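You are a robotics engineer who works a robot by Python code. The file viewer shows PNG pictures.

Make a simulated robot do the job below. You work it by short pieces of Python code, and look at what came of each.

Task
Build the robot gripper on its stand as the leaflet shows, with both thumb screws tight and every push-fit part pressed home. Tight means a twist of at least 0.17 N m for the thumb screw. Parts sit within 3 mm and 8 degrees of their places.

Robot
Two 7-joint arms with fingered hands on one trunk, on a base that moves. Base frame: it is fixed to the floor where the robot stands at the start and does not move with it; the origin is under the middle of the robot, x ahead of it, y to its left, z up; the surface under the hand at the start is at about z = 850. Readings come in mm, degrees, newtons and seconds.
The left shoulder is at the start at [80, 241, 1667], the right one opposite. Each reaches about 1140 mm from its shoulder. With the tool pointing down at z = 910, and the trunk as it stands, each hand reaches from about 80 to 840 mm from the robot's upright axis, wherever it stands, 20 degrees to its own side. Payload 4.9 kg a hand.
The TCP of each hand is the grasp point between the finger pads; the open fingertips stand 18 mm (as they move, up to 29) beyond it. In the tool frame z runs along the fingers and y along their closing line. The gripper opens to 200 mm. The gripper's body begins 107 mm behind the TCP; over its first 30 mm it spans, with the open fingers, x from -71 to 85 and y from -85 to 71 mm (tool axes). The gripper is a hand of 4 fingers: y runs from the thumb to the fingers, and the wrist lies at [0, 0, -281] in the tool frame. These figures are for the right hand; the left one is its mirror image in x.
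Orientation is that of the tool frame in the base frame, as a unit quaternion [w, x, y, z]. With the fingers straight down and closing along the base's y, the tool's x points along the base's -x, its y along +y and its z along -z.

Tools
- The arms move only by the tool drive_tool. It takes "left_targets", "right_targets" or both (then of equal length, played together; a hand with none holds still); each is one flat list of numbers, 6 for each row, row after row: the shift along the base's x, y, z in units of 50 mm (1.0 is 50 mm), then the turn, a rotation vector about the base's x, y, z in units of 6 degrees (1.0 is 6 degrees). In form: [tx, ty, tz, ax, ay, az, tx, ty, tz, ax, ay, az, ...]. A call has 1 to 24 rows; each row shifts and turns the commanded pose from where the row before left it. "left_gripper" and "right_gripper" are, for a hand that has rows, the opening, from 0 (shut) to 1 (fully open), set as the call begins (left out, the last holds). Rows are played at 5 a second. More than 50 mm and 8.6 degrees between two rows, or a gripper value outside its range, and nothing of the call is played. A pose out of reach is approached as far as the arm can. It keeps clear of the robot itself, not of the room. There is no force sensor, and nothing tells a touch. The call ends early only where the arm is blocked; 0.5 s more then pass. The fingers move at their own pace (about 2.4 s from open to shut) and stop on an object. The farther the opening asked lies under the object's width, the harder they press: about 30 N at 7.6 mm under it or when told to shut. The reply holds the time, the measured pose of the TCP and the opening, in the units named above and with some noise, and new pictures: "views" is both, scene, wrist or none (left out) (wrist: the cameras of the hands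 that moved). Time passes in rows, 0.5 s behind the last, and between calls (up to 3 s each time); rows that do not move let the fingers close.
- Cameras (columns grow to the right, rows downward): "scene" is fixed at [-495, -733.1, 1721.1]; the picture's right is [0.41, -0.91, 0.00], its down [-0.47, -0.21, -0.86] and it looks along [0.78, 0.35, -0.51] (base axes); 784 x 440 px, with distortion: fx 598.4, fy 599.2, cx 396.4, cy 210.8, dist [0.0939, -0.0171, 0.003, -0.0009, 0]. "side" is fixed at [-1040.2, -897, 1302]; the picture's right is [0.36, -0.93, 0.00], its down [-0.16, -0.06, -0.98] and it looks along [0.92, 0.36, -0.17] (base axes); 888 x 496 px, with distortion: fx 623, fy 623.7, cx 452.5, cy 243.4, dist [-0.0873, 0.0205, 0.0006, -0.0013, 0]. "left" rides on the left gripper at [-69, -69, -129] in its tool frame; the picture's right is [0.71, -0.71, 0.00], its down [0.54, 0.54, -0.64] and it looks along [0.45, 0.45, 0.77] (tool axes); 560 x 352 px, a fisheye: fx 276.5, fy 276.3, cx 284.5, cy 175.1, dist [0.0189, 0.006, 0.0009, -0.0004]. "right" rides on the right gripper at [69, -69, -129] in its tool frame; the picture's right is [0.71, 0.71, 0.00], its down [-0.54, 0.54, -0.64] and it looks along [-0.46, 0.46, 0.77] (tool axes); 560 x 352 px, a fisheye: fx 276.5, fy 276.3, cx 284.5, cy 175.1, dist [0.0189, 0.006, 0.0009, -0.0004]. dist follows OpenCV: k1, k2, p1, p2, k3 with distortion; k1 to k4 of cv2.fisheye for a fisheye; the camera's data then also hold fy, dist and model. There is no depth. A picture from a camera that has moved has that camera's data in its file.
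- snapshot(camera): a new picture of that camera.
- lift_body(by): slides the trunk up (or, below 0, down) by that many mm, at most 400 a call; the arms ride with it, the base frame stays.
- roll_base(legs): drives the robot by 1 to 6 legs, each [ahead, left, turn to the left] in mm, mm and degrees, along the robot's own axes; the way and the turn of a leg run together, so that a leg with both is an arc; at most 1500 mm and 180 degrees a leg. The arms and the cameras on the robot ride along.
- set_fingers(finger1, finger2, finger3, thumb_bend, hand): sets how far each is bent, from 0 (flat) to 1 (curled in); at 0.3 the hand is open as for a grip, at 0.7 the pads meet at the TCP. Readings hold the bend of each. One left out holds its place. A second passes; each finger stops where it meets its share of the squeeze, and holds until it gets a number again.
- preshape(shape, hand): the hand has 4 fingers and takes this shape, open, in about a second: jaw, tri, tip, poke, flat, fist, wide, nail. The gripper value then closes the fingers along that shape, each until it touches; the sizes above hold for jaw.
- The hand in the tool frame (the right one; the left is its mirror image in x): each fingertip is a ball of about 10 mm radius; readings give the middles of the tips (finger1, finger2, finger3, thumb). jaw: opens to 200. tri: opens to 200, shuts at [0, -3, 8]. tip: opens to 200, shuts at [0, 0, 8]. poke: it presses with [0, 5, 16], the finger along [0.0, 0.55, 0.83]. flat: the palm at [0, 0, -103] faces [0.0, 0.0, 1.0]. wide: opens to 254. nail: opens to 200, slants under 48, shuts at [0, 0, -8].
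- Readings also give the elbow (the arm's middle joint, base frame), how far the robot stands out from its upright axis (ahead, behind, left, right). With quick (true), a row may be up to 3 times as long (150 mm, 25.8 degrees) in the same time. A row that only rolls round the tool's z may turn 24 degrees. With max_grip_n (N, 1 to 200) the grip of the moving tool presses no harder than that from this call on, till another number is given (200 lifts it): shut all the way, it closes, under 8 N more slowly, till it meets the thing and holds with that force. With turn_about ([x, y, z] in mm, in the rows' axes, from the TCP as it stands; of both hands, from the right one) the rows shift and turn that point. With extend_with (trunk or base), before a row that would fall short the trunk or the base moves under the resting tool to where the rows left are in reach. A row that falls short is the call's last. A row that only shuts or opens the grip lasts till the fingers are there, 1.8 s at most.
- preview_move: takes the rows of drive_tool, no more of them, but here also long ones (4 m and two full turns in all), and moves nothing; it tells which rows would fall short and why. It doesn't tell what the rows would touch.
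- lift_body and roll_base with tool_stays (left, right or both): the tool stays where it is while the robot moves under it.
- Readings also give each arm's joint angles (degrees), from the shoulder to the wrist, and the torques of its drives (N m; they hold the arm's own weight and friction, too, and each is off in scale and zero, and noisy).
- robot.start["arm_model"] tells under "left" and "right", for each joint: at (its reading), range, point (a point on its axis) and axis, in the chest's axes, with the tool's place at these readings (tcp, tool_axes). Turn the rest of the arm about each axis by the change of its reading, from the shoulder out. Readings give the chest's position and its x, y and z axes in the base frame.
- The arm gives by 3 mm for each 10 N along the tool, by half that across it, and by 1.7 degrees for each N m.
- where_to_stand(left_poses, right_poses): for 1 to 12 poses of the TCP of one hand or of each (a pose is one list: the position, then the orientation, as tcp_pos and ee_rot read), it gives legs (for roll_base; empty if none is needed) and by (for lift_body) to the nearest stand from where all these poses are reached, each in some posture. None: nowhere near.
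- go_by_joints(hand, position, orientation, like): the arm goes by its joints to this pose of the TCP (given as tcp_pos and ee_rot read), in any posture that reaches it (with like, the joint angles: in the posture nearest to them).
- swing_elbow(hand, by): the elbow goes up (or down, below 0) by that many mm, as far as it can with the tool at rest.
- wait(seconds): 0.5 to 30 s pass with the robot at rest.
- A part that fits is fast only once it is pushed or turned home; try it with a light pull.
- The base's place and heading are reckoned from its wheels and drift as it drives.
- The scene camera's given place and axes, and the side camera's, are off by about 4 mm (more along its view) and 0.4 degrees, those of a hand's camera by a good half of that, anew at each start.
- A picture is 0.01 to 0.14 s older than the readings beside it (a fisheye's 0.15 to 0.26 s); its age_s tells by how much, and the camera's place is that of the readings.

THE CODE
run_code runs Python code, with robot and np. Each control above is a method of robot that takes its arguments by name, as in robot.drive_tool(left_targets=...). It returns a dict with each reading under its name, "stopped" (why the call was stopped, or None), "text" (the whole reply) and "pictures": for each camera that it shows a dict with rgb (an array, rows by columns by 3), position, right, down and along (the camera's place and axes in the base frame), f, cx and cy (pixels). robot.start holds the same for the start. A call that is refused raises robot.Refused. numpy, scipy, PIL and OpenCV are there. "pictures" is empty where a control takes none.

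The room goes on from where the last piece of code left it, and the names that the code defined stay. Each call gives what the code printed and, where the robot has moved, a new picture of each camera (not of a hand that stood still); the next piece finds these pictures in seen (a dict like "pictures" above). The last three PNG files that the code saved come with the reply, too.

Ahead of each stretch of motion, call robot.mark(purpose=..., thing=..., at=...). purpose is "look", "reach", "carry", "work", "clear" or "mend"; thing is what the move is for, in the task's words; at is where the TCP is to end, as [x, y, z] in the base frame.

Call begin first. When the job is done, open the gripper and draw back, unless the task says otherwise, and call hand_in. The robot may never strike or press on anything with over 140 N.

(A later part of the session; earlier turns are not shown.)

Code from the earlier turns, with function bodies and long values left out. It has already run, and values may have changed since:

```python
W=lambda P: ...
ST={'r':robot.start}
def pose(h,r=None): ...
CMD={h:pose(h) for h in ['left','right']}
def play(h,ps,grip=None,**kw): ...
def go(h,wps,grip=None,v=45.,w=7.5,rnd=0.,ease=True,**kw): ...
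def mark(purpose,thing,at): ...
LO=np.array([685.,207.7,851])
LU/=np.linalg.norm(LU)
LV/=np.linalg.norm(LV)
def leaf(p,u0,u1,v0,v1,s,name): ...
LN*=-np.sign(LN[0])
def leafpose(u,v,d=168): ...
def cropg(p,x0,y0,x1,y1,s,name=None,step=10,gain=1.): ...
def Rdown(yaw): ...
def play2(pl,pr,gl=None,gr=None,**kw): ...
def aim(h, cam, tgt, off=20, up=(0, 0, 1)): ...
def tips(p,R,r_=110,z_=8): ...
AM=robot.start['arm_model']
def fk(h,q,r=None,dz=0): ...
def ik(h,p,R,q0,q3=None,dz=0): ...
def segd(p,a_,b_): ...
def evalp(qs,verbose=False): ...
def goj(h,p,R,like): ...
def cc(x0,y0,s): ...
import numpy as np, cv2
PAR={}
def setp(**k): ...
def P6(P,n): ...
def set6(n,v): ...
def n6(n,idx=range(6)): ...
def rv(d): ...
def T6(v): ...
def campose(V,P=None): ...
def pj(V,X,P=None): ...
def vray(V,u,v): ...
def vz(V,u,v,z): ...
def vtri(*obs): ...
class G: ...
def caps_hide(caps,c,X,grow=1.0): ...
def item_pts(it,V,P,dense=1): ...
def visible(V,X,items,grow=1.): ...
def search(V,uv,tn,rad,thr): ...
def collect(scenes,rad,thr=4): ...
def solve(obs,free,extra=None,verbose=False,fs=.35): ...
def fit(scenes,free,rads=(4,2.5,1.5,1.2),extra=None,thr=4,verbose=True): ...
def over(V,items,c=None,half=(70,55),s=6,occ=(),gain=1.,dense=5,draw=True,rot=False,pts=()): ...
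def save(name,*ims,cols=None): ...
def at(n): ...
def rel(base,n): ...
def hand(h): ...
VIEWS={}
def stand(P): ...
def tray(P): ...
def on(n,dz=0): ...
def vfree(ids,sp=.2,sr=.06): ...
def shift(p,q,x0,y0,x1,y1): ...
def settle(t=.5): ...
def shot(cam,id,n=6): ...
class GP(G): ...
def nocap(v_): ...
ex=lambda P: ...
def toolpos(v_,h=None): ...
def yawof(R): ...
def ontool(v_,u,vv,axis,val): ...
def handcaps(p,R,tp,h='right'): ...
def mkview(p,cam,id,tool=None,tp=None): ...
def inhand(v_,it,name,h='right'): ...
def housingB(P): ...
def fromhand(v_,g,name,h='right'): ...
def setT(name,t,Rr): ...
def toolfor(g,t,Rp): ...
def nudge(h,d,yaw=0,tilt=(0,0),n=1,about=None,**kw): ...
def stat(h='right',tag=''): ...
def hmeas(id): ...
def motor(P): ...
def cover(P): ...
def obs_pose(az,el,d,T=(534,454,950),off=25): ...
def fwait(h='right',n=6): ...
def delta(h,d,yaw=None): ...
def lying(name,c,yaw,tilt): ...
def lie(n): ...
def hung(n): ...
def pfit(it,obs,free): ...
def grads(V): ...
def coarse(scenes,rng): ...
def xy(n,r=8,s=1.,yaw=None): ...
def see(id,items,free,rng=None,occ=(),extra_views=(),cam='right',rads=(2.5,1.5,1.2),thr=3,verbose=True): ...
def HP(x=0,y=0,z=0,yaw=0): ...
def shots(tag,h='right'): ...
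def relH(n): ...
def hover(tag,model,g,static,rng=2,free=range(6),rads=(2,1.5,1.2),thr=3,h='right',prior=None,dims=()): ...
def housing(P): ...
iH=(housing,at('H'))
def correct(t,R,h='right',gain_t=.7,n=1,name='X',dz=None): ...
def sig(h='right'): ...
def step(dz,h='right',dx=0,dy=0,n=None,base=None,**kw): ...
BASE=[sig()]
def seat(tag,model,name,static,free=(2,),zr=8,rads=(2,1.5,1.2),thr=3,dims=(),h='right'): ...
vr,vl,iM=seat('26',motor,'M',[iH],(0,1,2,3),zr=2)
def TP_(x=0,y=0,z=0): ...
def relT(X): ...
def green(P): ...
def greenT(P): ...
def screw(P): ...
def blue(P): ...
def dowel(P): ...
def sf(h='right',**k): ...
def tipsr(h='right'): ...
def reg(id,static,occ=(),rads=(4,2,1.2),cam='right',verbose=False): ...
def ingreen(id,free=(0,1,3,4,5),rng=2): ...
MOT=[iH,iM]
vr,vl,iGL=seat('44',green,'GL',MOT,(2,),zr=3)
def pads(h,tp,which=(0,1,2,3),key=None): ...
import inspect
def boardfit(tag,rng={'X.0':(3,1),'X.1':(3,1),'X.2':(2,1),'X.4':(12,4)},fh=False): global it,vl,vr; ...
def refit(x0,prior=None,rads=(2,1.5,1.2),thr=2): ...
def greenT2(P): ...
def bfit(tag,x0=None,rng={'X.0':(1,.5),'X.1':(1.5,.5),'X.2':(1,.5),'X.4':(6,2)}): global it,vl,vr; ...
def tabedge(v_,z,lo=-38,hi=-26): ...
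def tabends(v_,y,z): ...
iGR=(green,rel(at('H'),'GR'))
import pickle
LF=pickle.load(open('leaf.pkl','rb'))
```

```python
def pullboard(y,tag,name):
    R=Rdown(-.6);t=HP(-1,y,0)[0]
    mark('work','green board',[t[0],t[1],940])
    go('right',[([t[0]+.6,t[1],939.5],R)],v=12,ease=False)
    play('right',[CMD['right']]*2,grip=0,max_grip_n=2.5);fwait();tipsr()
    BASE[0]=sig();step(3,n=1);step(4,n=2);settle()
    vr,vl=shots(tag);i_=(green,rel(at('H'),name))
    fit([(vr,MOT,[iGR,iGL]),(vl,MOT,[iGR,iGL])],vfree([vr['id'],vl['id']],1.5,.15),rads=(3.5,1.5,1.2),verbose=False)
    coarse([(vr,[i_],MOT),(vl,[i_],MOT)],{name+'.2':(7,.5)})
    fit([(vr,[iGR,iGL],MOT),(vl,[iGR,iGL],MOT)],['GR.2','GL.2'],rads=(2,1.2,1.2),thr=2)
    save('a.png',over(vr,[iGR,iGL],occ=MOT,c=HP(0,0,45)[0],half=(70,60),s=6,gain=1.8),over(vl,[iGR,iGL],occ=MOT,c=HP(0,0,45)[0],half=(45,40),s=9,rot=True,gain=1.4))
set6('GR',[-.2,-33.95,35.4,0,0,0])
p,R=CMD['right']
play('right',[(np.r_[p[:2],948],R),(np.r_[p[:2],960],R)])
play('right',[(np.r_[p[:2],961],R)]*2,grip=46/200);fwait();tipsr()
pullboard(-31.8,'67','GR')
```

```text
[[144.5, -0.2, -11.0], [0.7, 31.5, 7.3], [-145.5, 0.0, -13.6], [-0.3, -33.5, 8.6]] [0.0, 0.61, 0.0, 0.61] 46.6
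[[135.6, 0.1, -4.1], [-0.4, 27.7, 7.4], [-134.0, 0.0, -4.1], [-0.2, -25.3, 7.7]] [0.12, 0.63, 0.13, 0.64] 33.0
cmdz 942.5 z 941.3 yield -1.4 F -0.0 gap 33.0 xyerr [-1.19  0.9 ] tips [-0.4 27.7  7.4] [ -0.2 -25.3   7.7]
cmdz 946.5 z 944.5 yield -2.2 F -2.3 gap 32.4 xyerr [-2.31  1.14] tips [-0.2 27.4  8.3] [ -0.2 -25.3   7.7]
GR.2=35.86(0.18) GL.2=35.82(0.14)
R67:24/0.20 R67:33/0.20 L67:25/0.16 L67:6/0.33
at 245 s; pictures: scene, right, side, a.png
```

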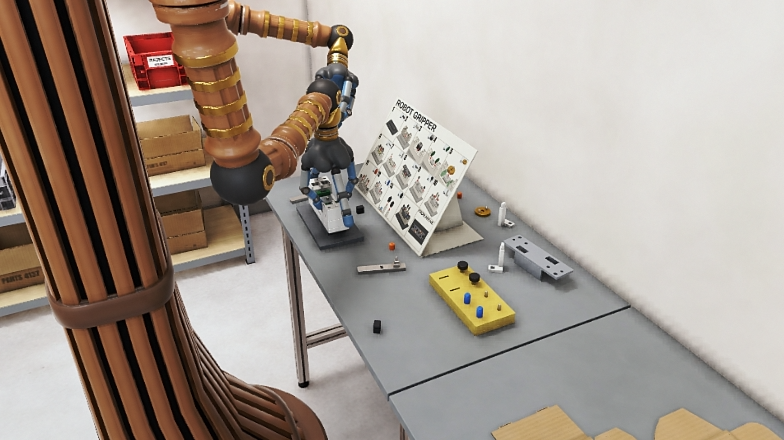

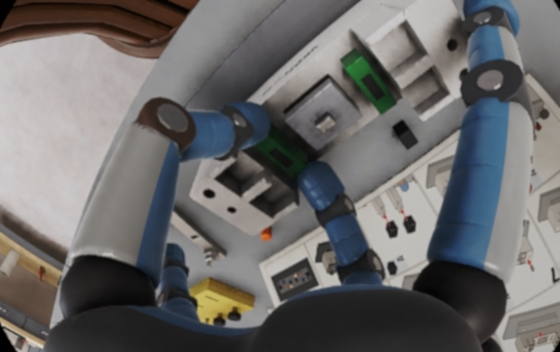

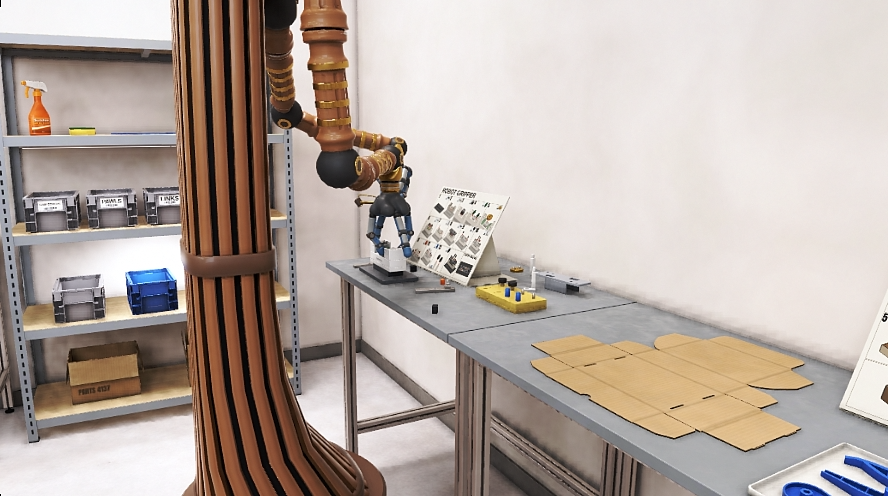

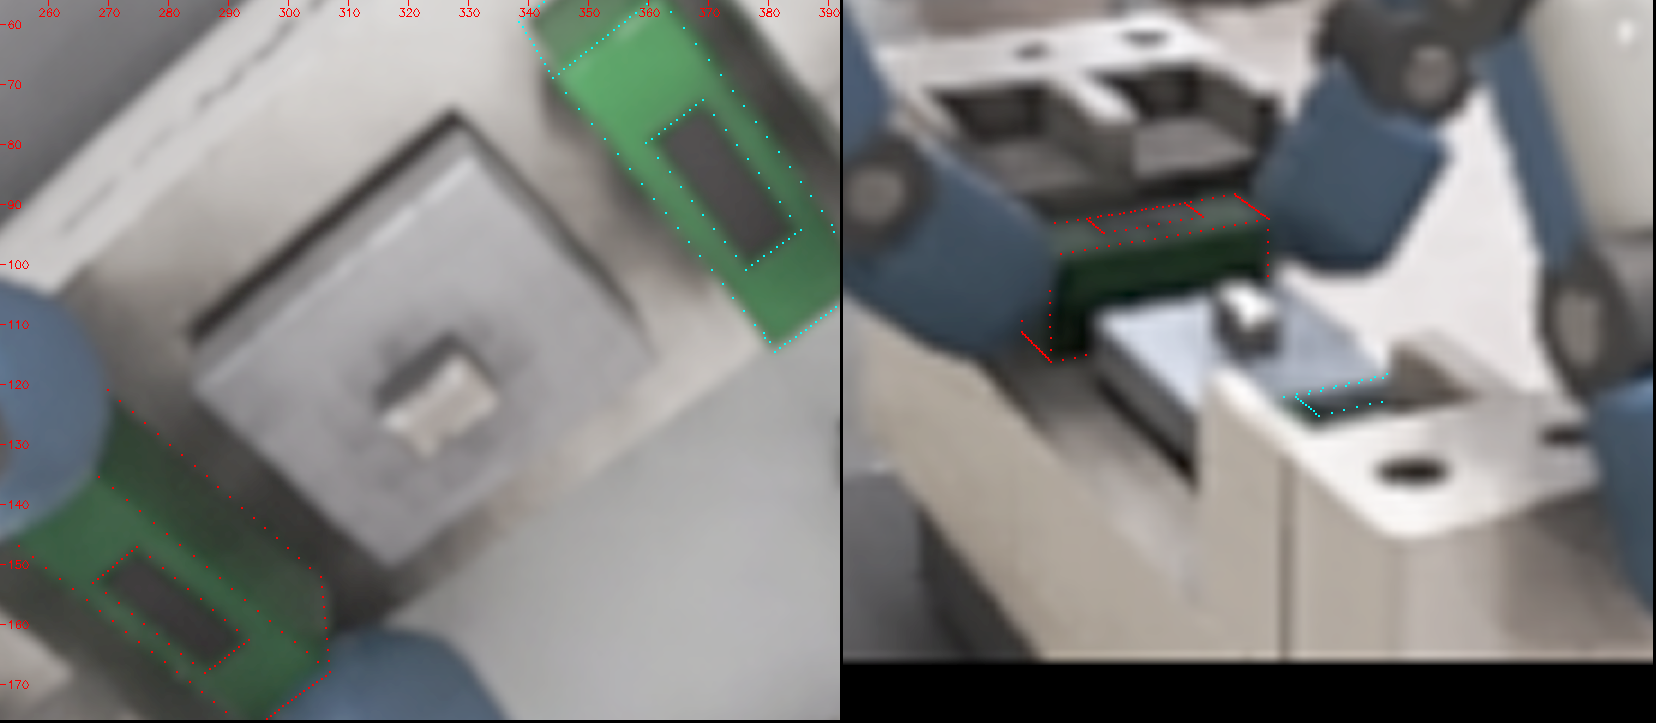

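```python
p,R=CMD['right'];t=HP(-1,31.8,0)[0]
play('right',[(p,R)],grip=46/200,max_grip_n=200)
mark('work','green board',[t[0],t[1],940])
go('right',[([t[0]+.6,t[1],944],R)],v=22)
pullboard(31.8,'68','GL')
```

```text
[[133.9, 0.3, -3.6], [-0.1, 29.8, 9.4], [-135.7, -0.1, -6.3], [0.1, -25.8, 7.4]] [0.13, 0.61, 0.12, 0.64] 31.3
cmdz 942.5 z 942.6 yield -0.1 F -3.2 gap 31.0 xyerr [0.02 0.02] tips [ 0.  27.5  8.8] [  0.  -25.5   8.4]
cmdz 946.5 z 946.3 yield -0.4 F -2.3 gap 30.3 xyerr [-0.52  1.13] tips [ 0.  27.5  8.8] [  0.  -25.5   8.4]
GR.2=35.69(0.19) GL.2=35.45(0.22)
R68:36/0.37 R68:19/0.33 L68:13/0.28 L68:6/0.12
at 253 s; pictures: scene, right, side, a.png
```

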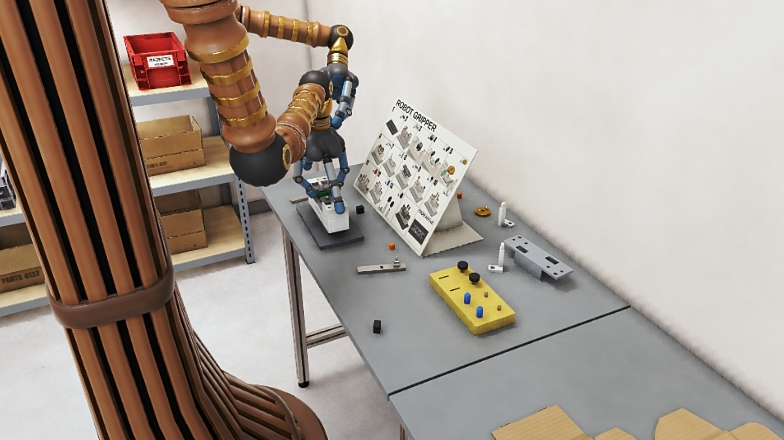

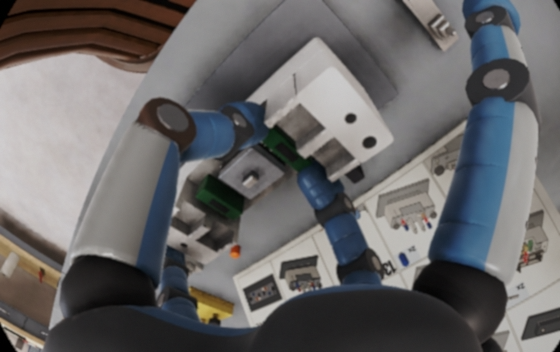

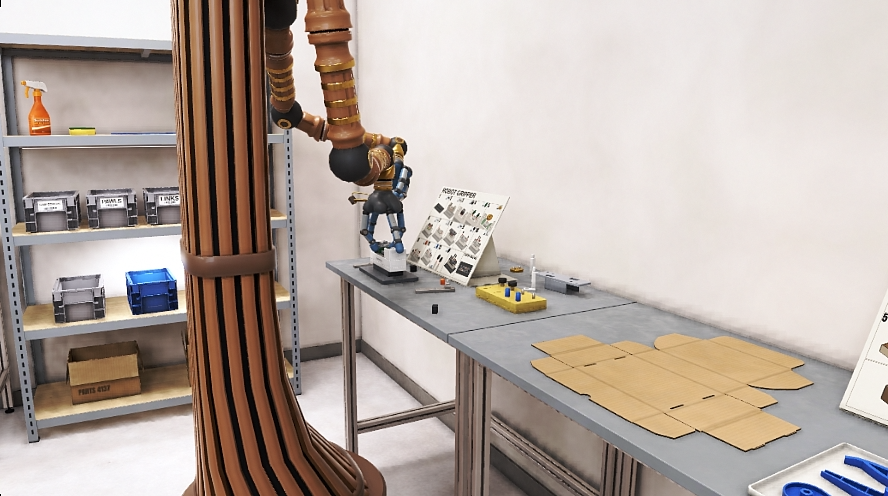

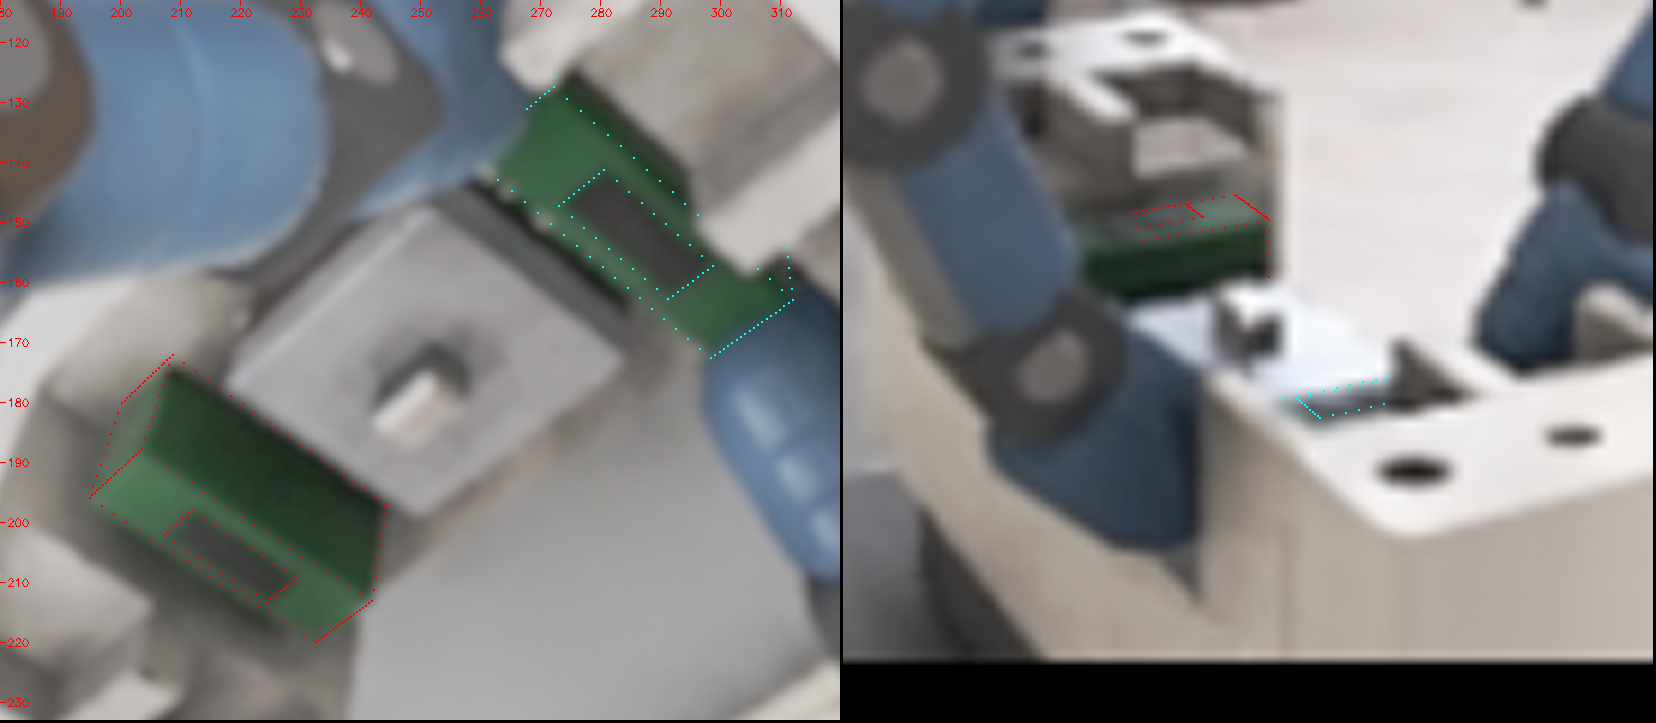

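```python
ST3=[iH,iM,iGL,iGR]
Xd=np.array([935,314,856.]);ims=[]
for k,v_ in VIEWS.items():
    p_,R_=campose(v_);c_=(Xd-p_)@R_;uv=pj(v_,Xd);H_,W_=v_['rgb'].shape[:2]
    if c_[2]>0 and 10<uv[0]<W_-10 and 10<uv[1]<(H_-10 if v_['cam'] in('scene','side') else 283):
        # leaflet occlusion
        d=Xd-p_;s_=((LO-p_)@LN)/(d@LN);q=p_+d*s_-LO
        occ_=0<s_<1 and -5<q@LU<435 and 0<q@LV<308
        if not occ_ and not caps_hide(v_['caps'],p_,Xd[None])[0]: print(k,p_.round(),np.linalg.norm(d).round(),uv.round())
v_=shot('scene','sc68',10);w_=shot('side','sd68',10)
save('a.png',over(v_,[],c=np.array([490,215]),half=(110,75),s=7,draw=False))
save('b.png',over(w_,[],c=np.array([510,255]),half=(110,75),s=7,draw=False))
```

```text
sc0 [ 106. -877. 1716.] 1687.0 [482. 215.]
sd0 [ -212. -1367.  1299.] 2083.0 [515. 271.]
sc1 [ 106. -877. 1716.] 1687.0 [482. 215.]
sd1 [ -212. -1367.  1299.] 2083.0 [515. 271.]
sc5 [ 106. -877. 1716.] 1687.0 [482. 215.]
sc6 [ 106. -877. 1716.] 1687.0 [482. 215.]
sd6 [ -212. -1367.  1299.] 2083.0 [515. 271.]
sc7 [ 106. -877. 1716.] 1687.0 [482. 215.]
sd7 [ -212. -1367.  1299.] 2083.0 [515. 271.]
sc8 [ 106. -877. 1716.] 1687.0 [482. 215.]
sd8 [ -212. -1367.  1299.] 2083.0 [515. 271.]
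sd9 [ -212. -1367.  1299.] 2083.0 [515. 271.]
sc9 [ 106. -877. 1716.] 1687.0 [482. 215.]
at 253 s; pictures: a.png, b.png
```

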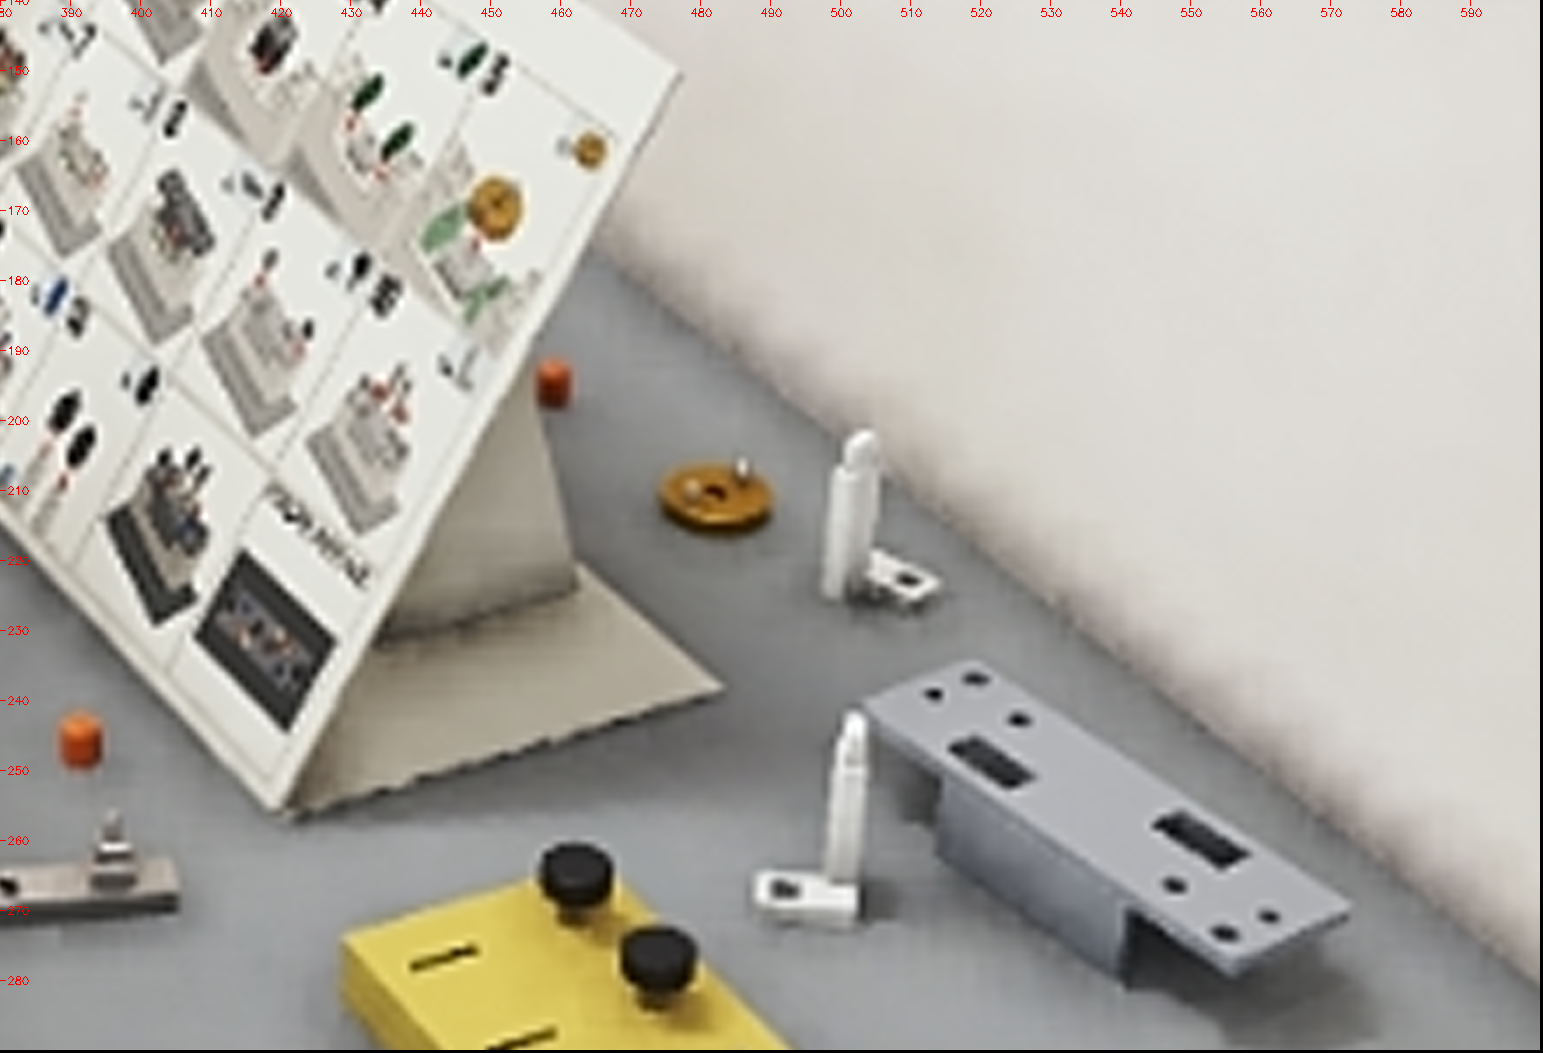

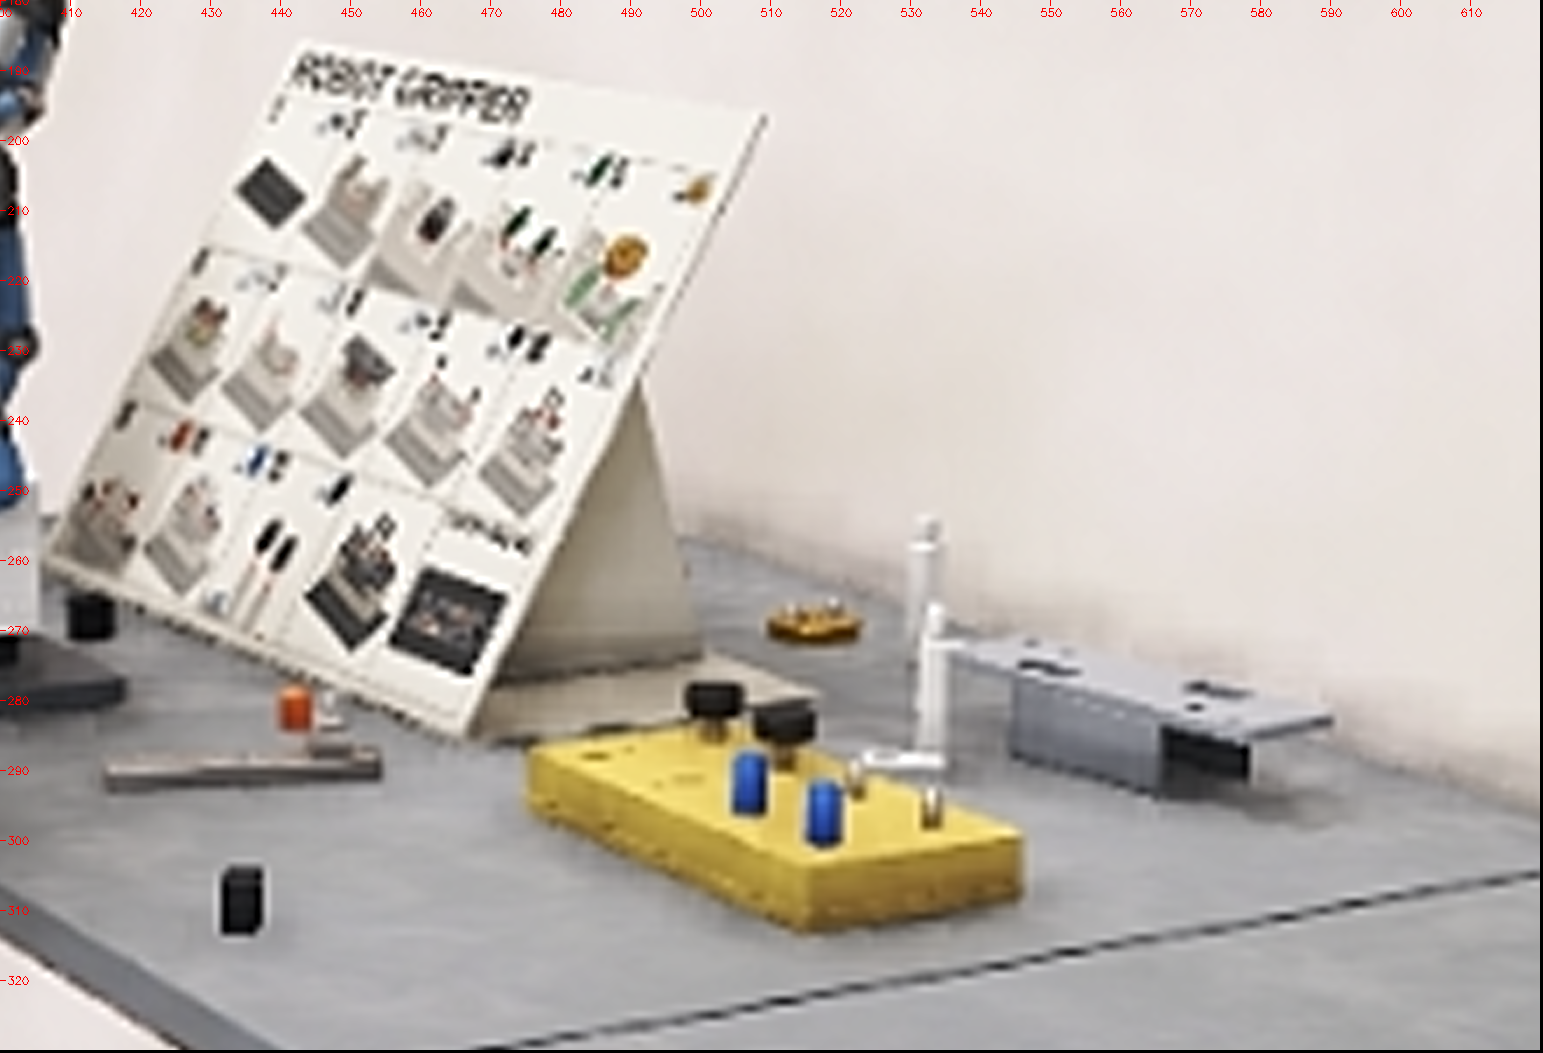

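```python
s_=VIEWS['sc68'];d_=VIEWS['sd68']
vf=vfree(['sc68','sd68'],1,.05)
zt=PAR['zt']
for n,uv in dict(base=(483.3,238),gus=(462.3,224.3),gus2=(434,231),br=(419.5,256.5),or2=(459,197),wall1=(465,177),wall2=(600,281),wall3=(530,226),wB=(500.5,225),wBfoot=(510,224),wA=(501,270)).items(): print(n,vz(s_,*uv,zt))
print('disc',vz(s_,482.1,210.3,zt+6),vz(s_,479,209.3,zt+14),vz(s_,486,206.4,zt+14))
print('top right',vtri((s_,477.2,150),(d_,509.3,196.3)))
print('gus',vtri((s_,462.3,224.3),(d_,500,273.7)))
for uv in[(456,193.5),(462.3,224.3)]:
    p_,dd=vray(s_,*uv);print([ (p_+dd*(Y-p_[1])/dd[1]).round() for Y in(290,)])
p_,dd=vray(d_,491,234);print((p_+dd*(290-p_[1])/dd[1]).round())
print('wall side',vz(d_,497,257,zt),vz(d_,620,296,zt))
print(AM['right']['range']); print(np.array(AM['right']['point']).round(),AM['right']['tcp'])
```

```text
base [880.58 218.48 851.19]
gus [865.29 300.31 851.19]
gus2 [778.9  302.72 851.19]
br [689.37 213.46 851.19]
or2 [934.42 435.79 851.19]
wall1 [1016.45  538.67  851.19]
wall2 [1030.14  -51.34  851.19]
wall3 [1027.65  216.38  851.19]
wB [957.95 253.86 851.19]
wBfoot [984.37 247.43 851.19]
wA [843.19  80.52 851.19]
disc [948.93 333.25 857.19] [936.16 330.29 865.19] [962.71 335.81 865.19]
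top right (array([ 832.59,  209.16, 1118.2 ]), [0.2, 0.1])
gus (array([858.11, 288.96, 859.48]), [0.0, 0.0])
[array([833., 290., 960.])]
[array([859., 290., 859.])]
[821. 290. 991.]
wall side [1022.34  566.82  851.19] [1037.28  -74.44  851.19]
[[-107.0, 107.0], [-66.0, 124.0], [-147.0, 147.0], [2.0, 147.0], [-164.0, 164.0], [-115.0, 115.0], [-172.0, 172.0]]
[[  73. -237.  111.]
 [  74. -238.    1.]
 [ 196. -257.  -51.]
 [ 471. -342. -180.]
 [ 428. -471. -206.]
 [ 271. -703. -223.]
 [ 271. -703. -293.]] [272.7, -703.9, -503.8]
at 253 s; pictures: none, as the robot has not moved
```

```python
def armcaps(h,q=None,r=None,dz=0):
    r=r or ST['r'];q=np.array(r[h+'_joint angles']) if q is None else q
    p,R,pts=fk(h,q,r,dz);return p,R,pts
p,R,pts=armcaps('right');print(p,pts)
def ring(c,R,r,n=24): t=np.arange(n)*2*np.pi/n;return list(c+r*(np.outer(np.cos(t),R[:,0])+np.outer(np.sin(t),R[:,1])))
p,R=pose('right')
P_=ring(p-R[:,2]*120,R,70)+ring(p-R[:,2]*165,R,45)+ring(p-R[:,2]*211,R,40)+ring(p-R[:,2]*281,R,45)+list(pts)
save('a.png',over(d_,[],c=np.array([365,185]),half=(70,90),s=6,draw=False,pts=P_),over(s_,[],c=np.array([290,130]),half=(70,90),s=6,draw=False,pts=P_))
save('b.png',over(VIEWS['L68'],[],c=np.array([280,176]),half=(280,176),s=2.5,draw=False,rot=True))
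```

```text
[529.67 489.43 948.58] [[ 213.37   65.34 1779.6 ]
 [ 213.42   64.85 1669.3 ]
 [ 234.7    77.42 1537.43]
 [ 305.67  141.46 1236.54]
 [ 380.28  254.05 1206.27]
 [ 528.69  491.22 1229.28]
 [ 528.9   490.81 1159.28]]
at 253 s; pictures: a.png, b.png
```

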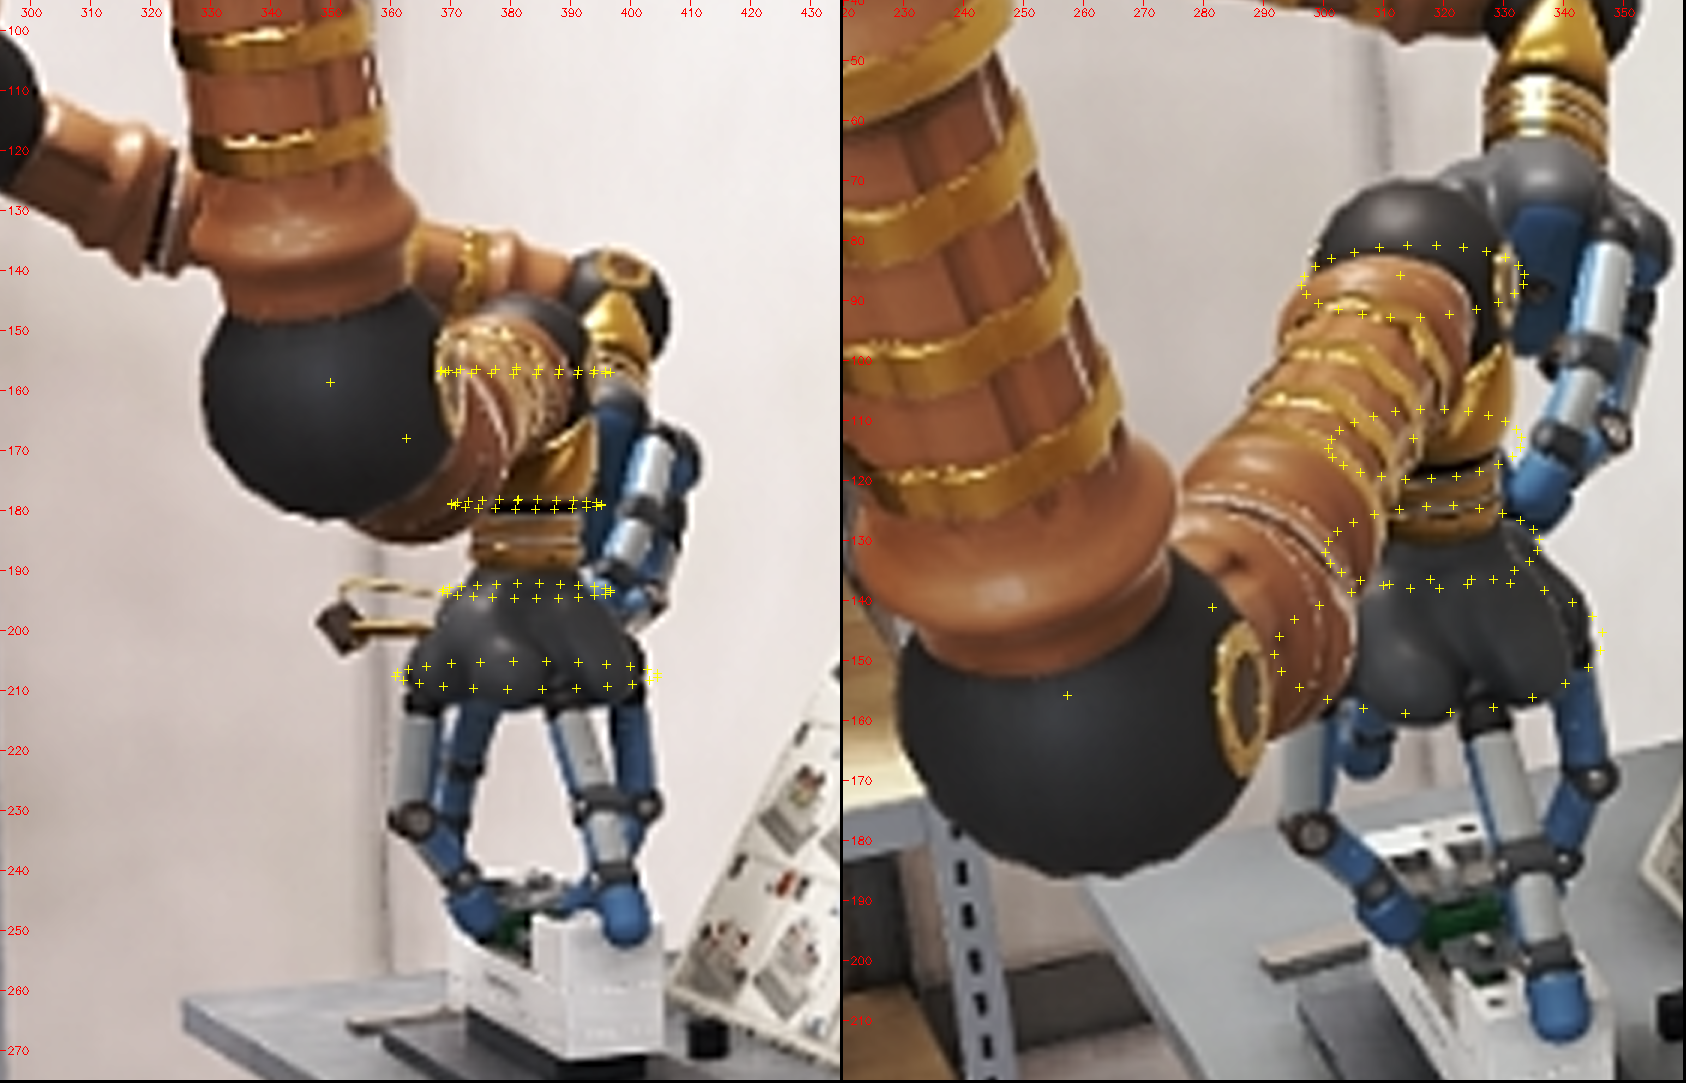

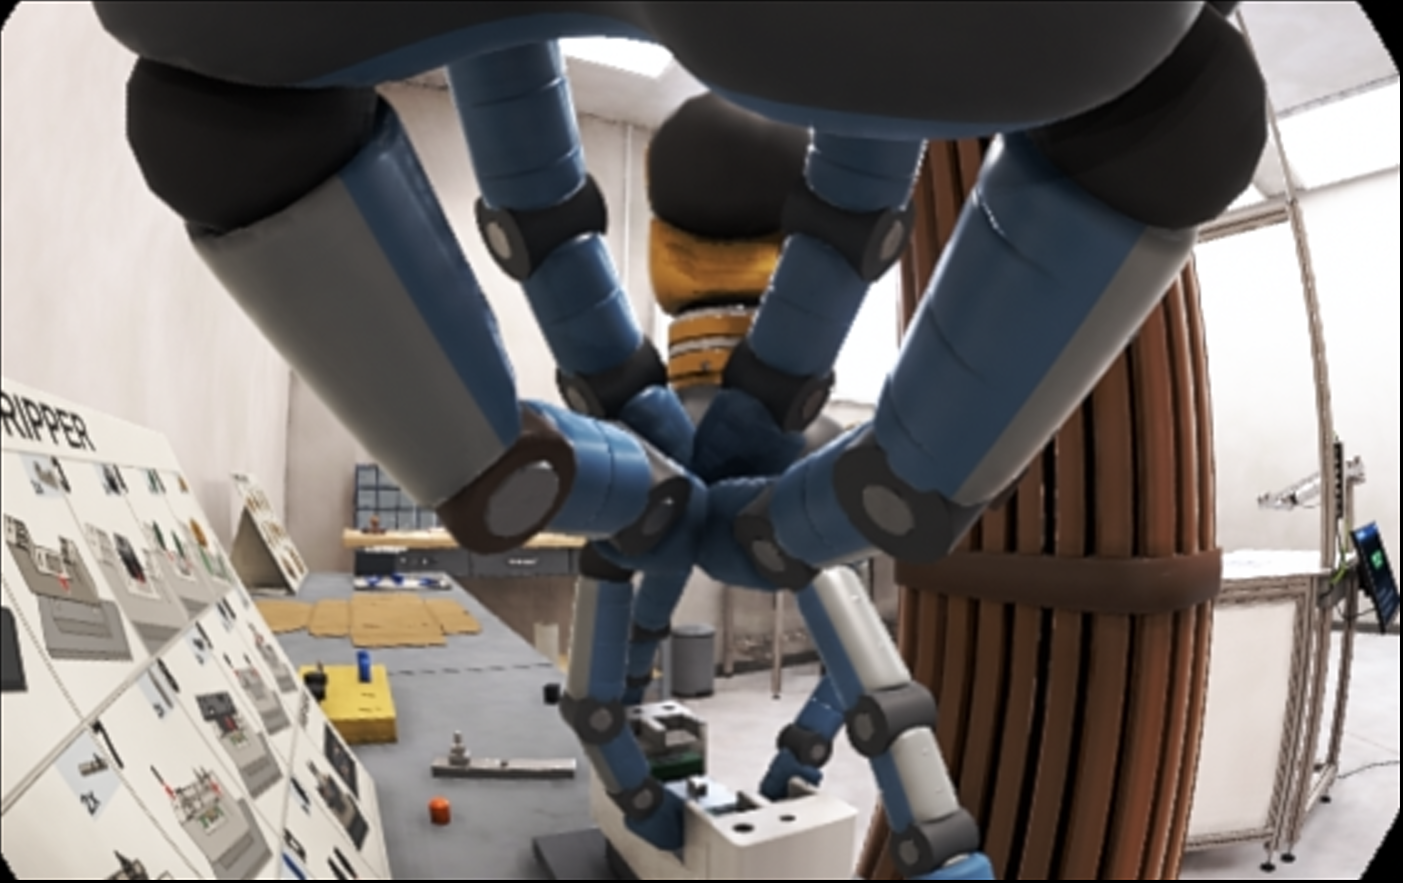

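```python
q0=np.array(ST['r']['right_joint angles']);print(q0,pose('left'))
LT0=LO+LV*305;LT1=LT0+LU*432;print(LT0,LT1)
def clr(pts):
    a_,b_=pts[3],pts[5];return min(segd(a_+(b_-a_)*t,LT0,LT1) for t in np.linspace(0,1,60))-42
for dz in(-160,-180,-200,-230):
    for q3 in(0,-30,-60,30):
        q,e=ik('right',np.array([949,333,869.]),Rdown(-33),np.array([-60,10,-20,30,0,-70,50.]),q3,dz);p,R,pts=fk('right',q,dz=dz)
        print(dz,q3,q.round(),'err %.1f'%e,'elbow',pts[3].round(),'clear %.0f'%clr(pts))
```

```text
[-32.3  10.7 -26.1  85.3   4.5 -94.9  58.5] (array([ 612.39,  600.79, 1084.2 ]), array([[ 0.44, -0.82, -0.37],
       [-0.69, -0.05, -0.72],
       [ 0.57,  0.58, -0.58]]))
[ 831.56  210.47 1118.47] [ 823.41  642.39 1118.47]
-160 0 [-21.  56.  -0.  19.   0. -75.  53.] err 0.0 elbow [ 583.  200. 1293.] clear 31
-160 -30 [-15.  57. -30.  20.  26. -74.  58.] err 0.0 elbow [ 590.  186. 1297.] clear 32
-160 -60 [-12.  60. -60.  20.  53. -71.  62.] err 0.0 elbow [ 598.  177. 1306.] clear 35
-160 30 [-26.  57.  30.  19. -26. -74.  48.] err 0.0 elbow [ 580.  214. 1297.] clear 31
-180 0 [-21.  53.  -0.  29.   0. -82.  53.] err 0.0 elbow [ 571.  195. 1251.] clear 19
-180 -30 [-13.  54. -30.  29.  25. -80.  60.] err 0.0 elbow [ 584.  168. 1258.] clear 22
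-180 -60 [ -7.  59. -60.  29.  50. -76.  66.] err 0.0 elbow [ 600.  148. 1277.] clear 28
-180 30 [-28.  54.  30.  29. -24. -80.  46.] err 0.0 elbow [ 564.  224. 1257.] clear 20
-200 0 [-21.  51.  -0.  35.   0. -86.  53.] err 0.0 elbow [ 565.  193. 1221.] clear 11
-200 -30 [-12.  53. -30.  35.  24. -84.  61.] err 0.0 elbow [ 581.  158. 1229.] clear 14
-200 -60 [ -5.  59. -60.  35.  49. -79.  68.] err 0.0 elbow [ 602.  131. 1254.] clear 22
-200 30 [-29.  53.  30.  35. -23. -84.  45.] err 0.0 elbow [ 555.  230. 1229.] clear 12
-230 0 [-21.  50.  -0.  41.   0. -91.  53.] err 0.0 elbow [ 561.  191. 1184.] clear -0
-230 -30 [-10.  52. -30.  41.  24. -89.  62.] err 0.0 elbow [ 580.  148. 1194.] clear 3
-230 -60 [ -3.  59. -60.  41.  48. -83.  70.] err 0.0 elbow [ 605.  114. 1225.] clear 14
-230 30 [-31.  52.  30.  41. -23. -89.  44.] err 0.0 elbow [ 548.  236. 1194.] clear 2
at 253 s; pictures: none, as the robot has not moved
```

```python
p,R=CMD['right']
mark('clear','green board',[535,430,1005])
play('right',[(p,R)],grip=50/200,max_grip_n=200)
go('right',[(p+[0,0,28],R),([540,425,1005],Rdown(-6))],v=30,rnd=.5)
mark('reach','crank disc',[949,333,869])
ST['r']=robot.preshape(shape='jaw',hand='right');tipsr()
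go('right',[([640,380,1120],Rdown(-18)),([760,352,1178],Rdown(-28)),([905,345,1178],Rdown(-33))],grip=58/200,rnd=1.);fwait();tipsr();stat()
v_=shot('right','R69');save('a.png',over(v_,[],c=np.array([280,150]),half=(280,150),s=3,draw=False,pts=[[949,333,857],[934,436,851],[958,254,851],[1023,333,851],[1020,433,851],[1026,233,851]]))
```

```text
[[110.3, 0.3, 9.0], [1.2, 109.3, 8.5], [-109.3, 0.5, 8.3], [-0.8, -109.4, 8.8]] [0.29, 0.3, 0.3, 0.32] 191.3
[[38.4, 0.3, 7.8], [0.0, 37.7, 9.1], [-36.7, 0.3, 7.7], [0.2, -39.1, 8.3]] [0.58, 0.59, 0.59, 0.58] 58.2
 t 262.0 cmd [ 905.  345. 1178.] err [ 1.91 -1.09  0.6 ] rot [-0.1  0.1  0.1] gap 58.2 tq [ 1.24 39.59  7.48  6.02 -0.29 -0.28 -0.22]
at 262 s; pictures: scene, right, side, a.png
```

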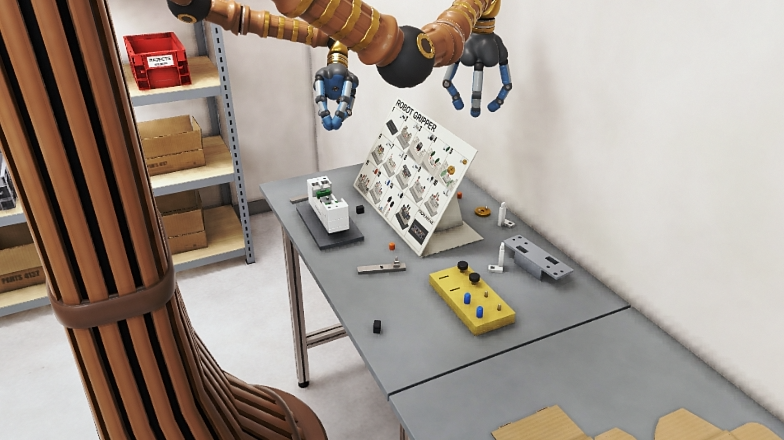

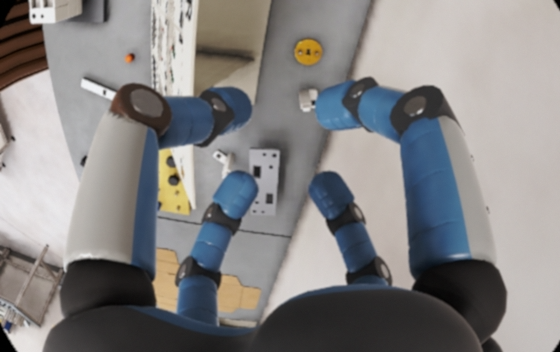

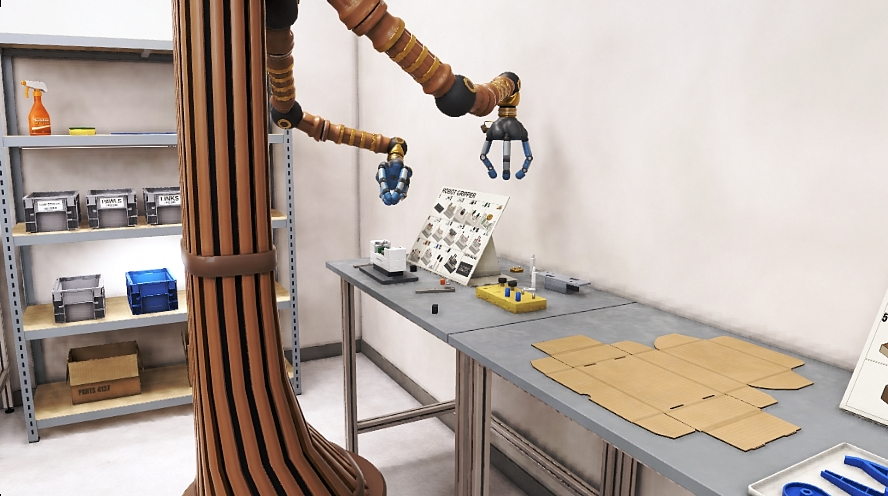

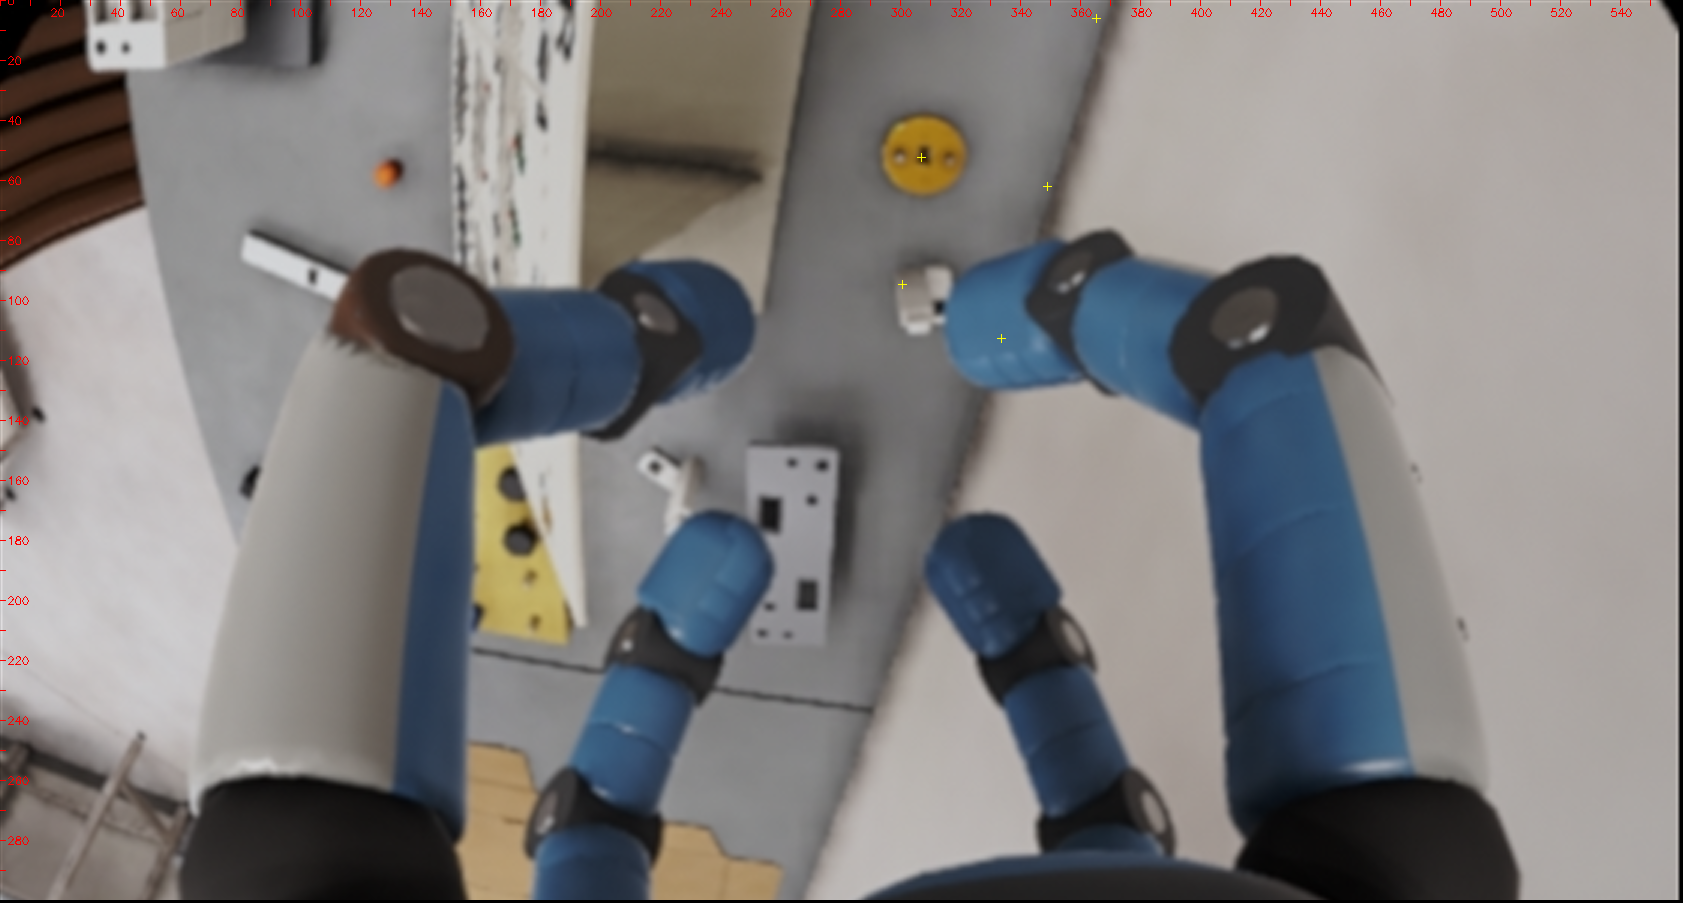

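```python
def disc(P):  # origin: centre of the underside; pins along x
    g=G();g.cylinder(0,0,0,P['qt'],P['qr'],28,True,True,0)
    for s in(1,-1): g.cylinder(s*P['qx'],0,P['qt'],P['qt']+P['qh'],P['qp'],8,True,False,3)
    g.rect(-P['qa'],P['qa'],-P['qb'],P['qb'],P['qt'],2,.3);return g
setp(qt=8,qr=22,qx=13.5,qh=8,qp=3,qa=2.9,qb=5.1);set6('Q0',[950,334,0,10,0,0]);iQ0=(disc,on('Q0'))
v_=VIEWS['R69'];coarse([(v_,[iQ0])],xy('Q0',4,1,(12,3)))
fit([(v_,[iQ0])],n6('Q0',(0,1,3))+['qr'],rads=(1.5,1.2),thr=3)
for uv in[(373,1),(365,25),(356,55),(328,140),(290,237)]: print(vz(v_,*uv,zt))
save('a.png',over(v_,[iQ0],half=(25,25),s=14),over(v_,[iQ0],half=(25,25),s=14,draw=False),over(v_,[],c=np.array([350,50]),half=(50,50),s=7,draw=False,gain=1.3),over(s_,[iQ0],half=(25,25),s=14),cols=2)
```

```text
Q0.0=949.47(0.16) Q0.1=334.68(0.16) Q0.3=15.51(1.72) qr=21.81(0.14)
R69:78/0.24
[1029.56  444.89  851.19]
[1029.18  402.47  851.19]
[1030.72  348.53  851.19]
[1033.73  172.69  851.19]
[1029.88 -142.71  851.19]
at 262 s; pictures: a.png
```

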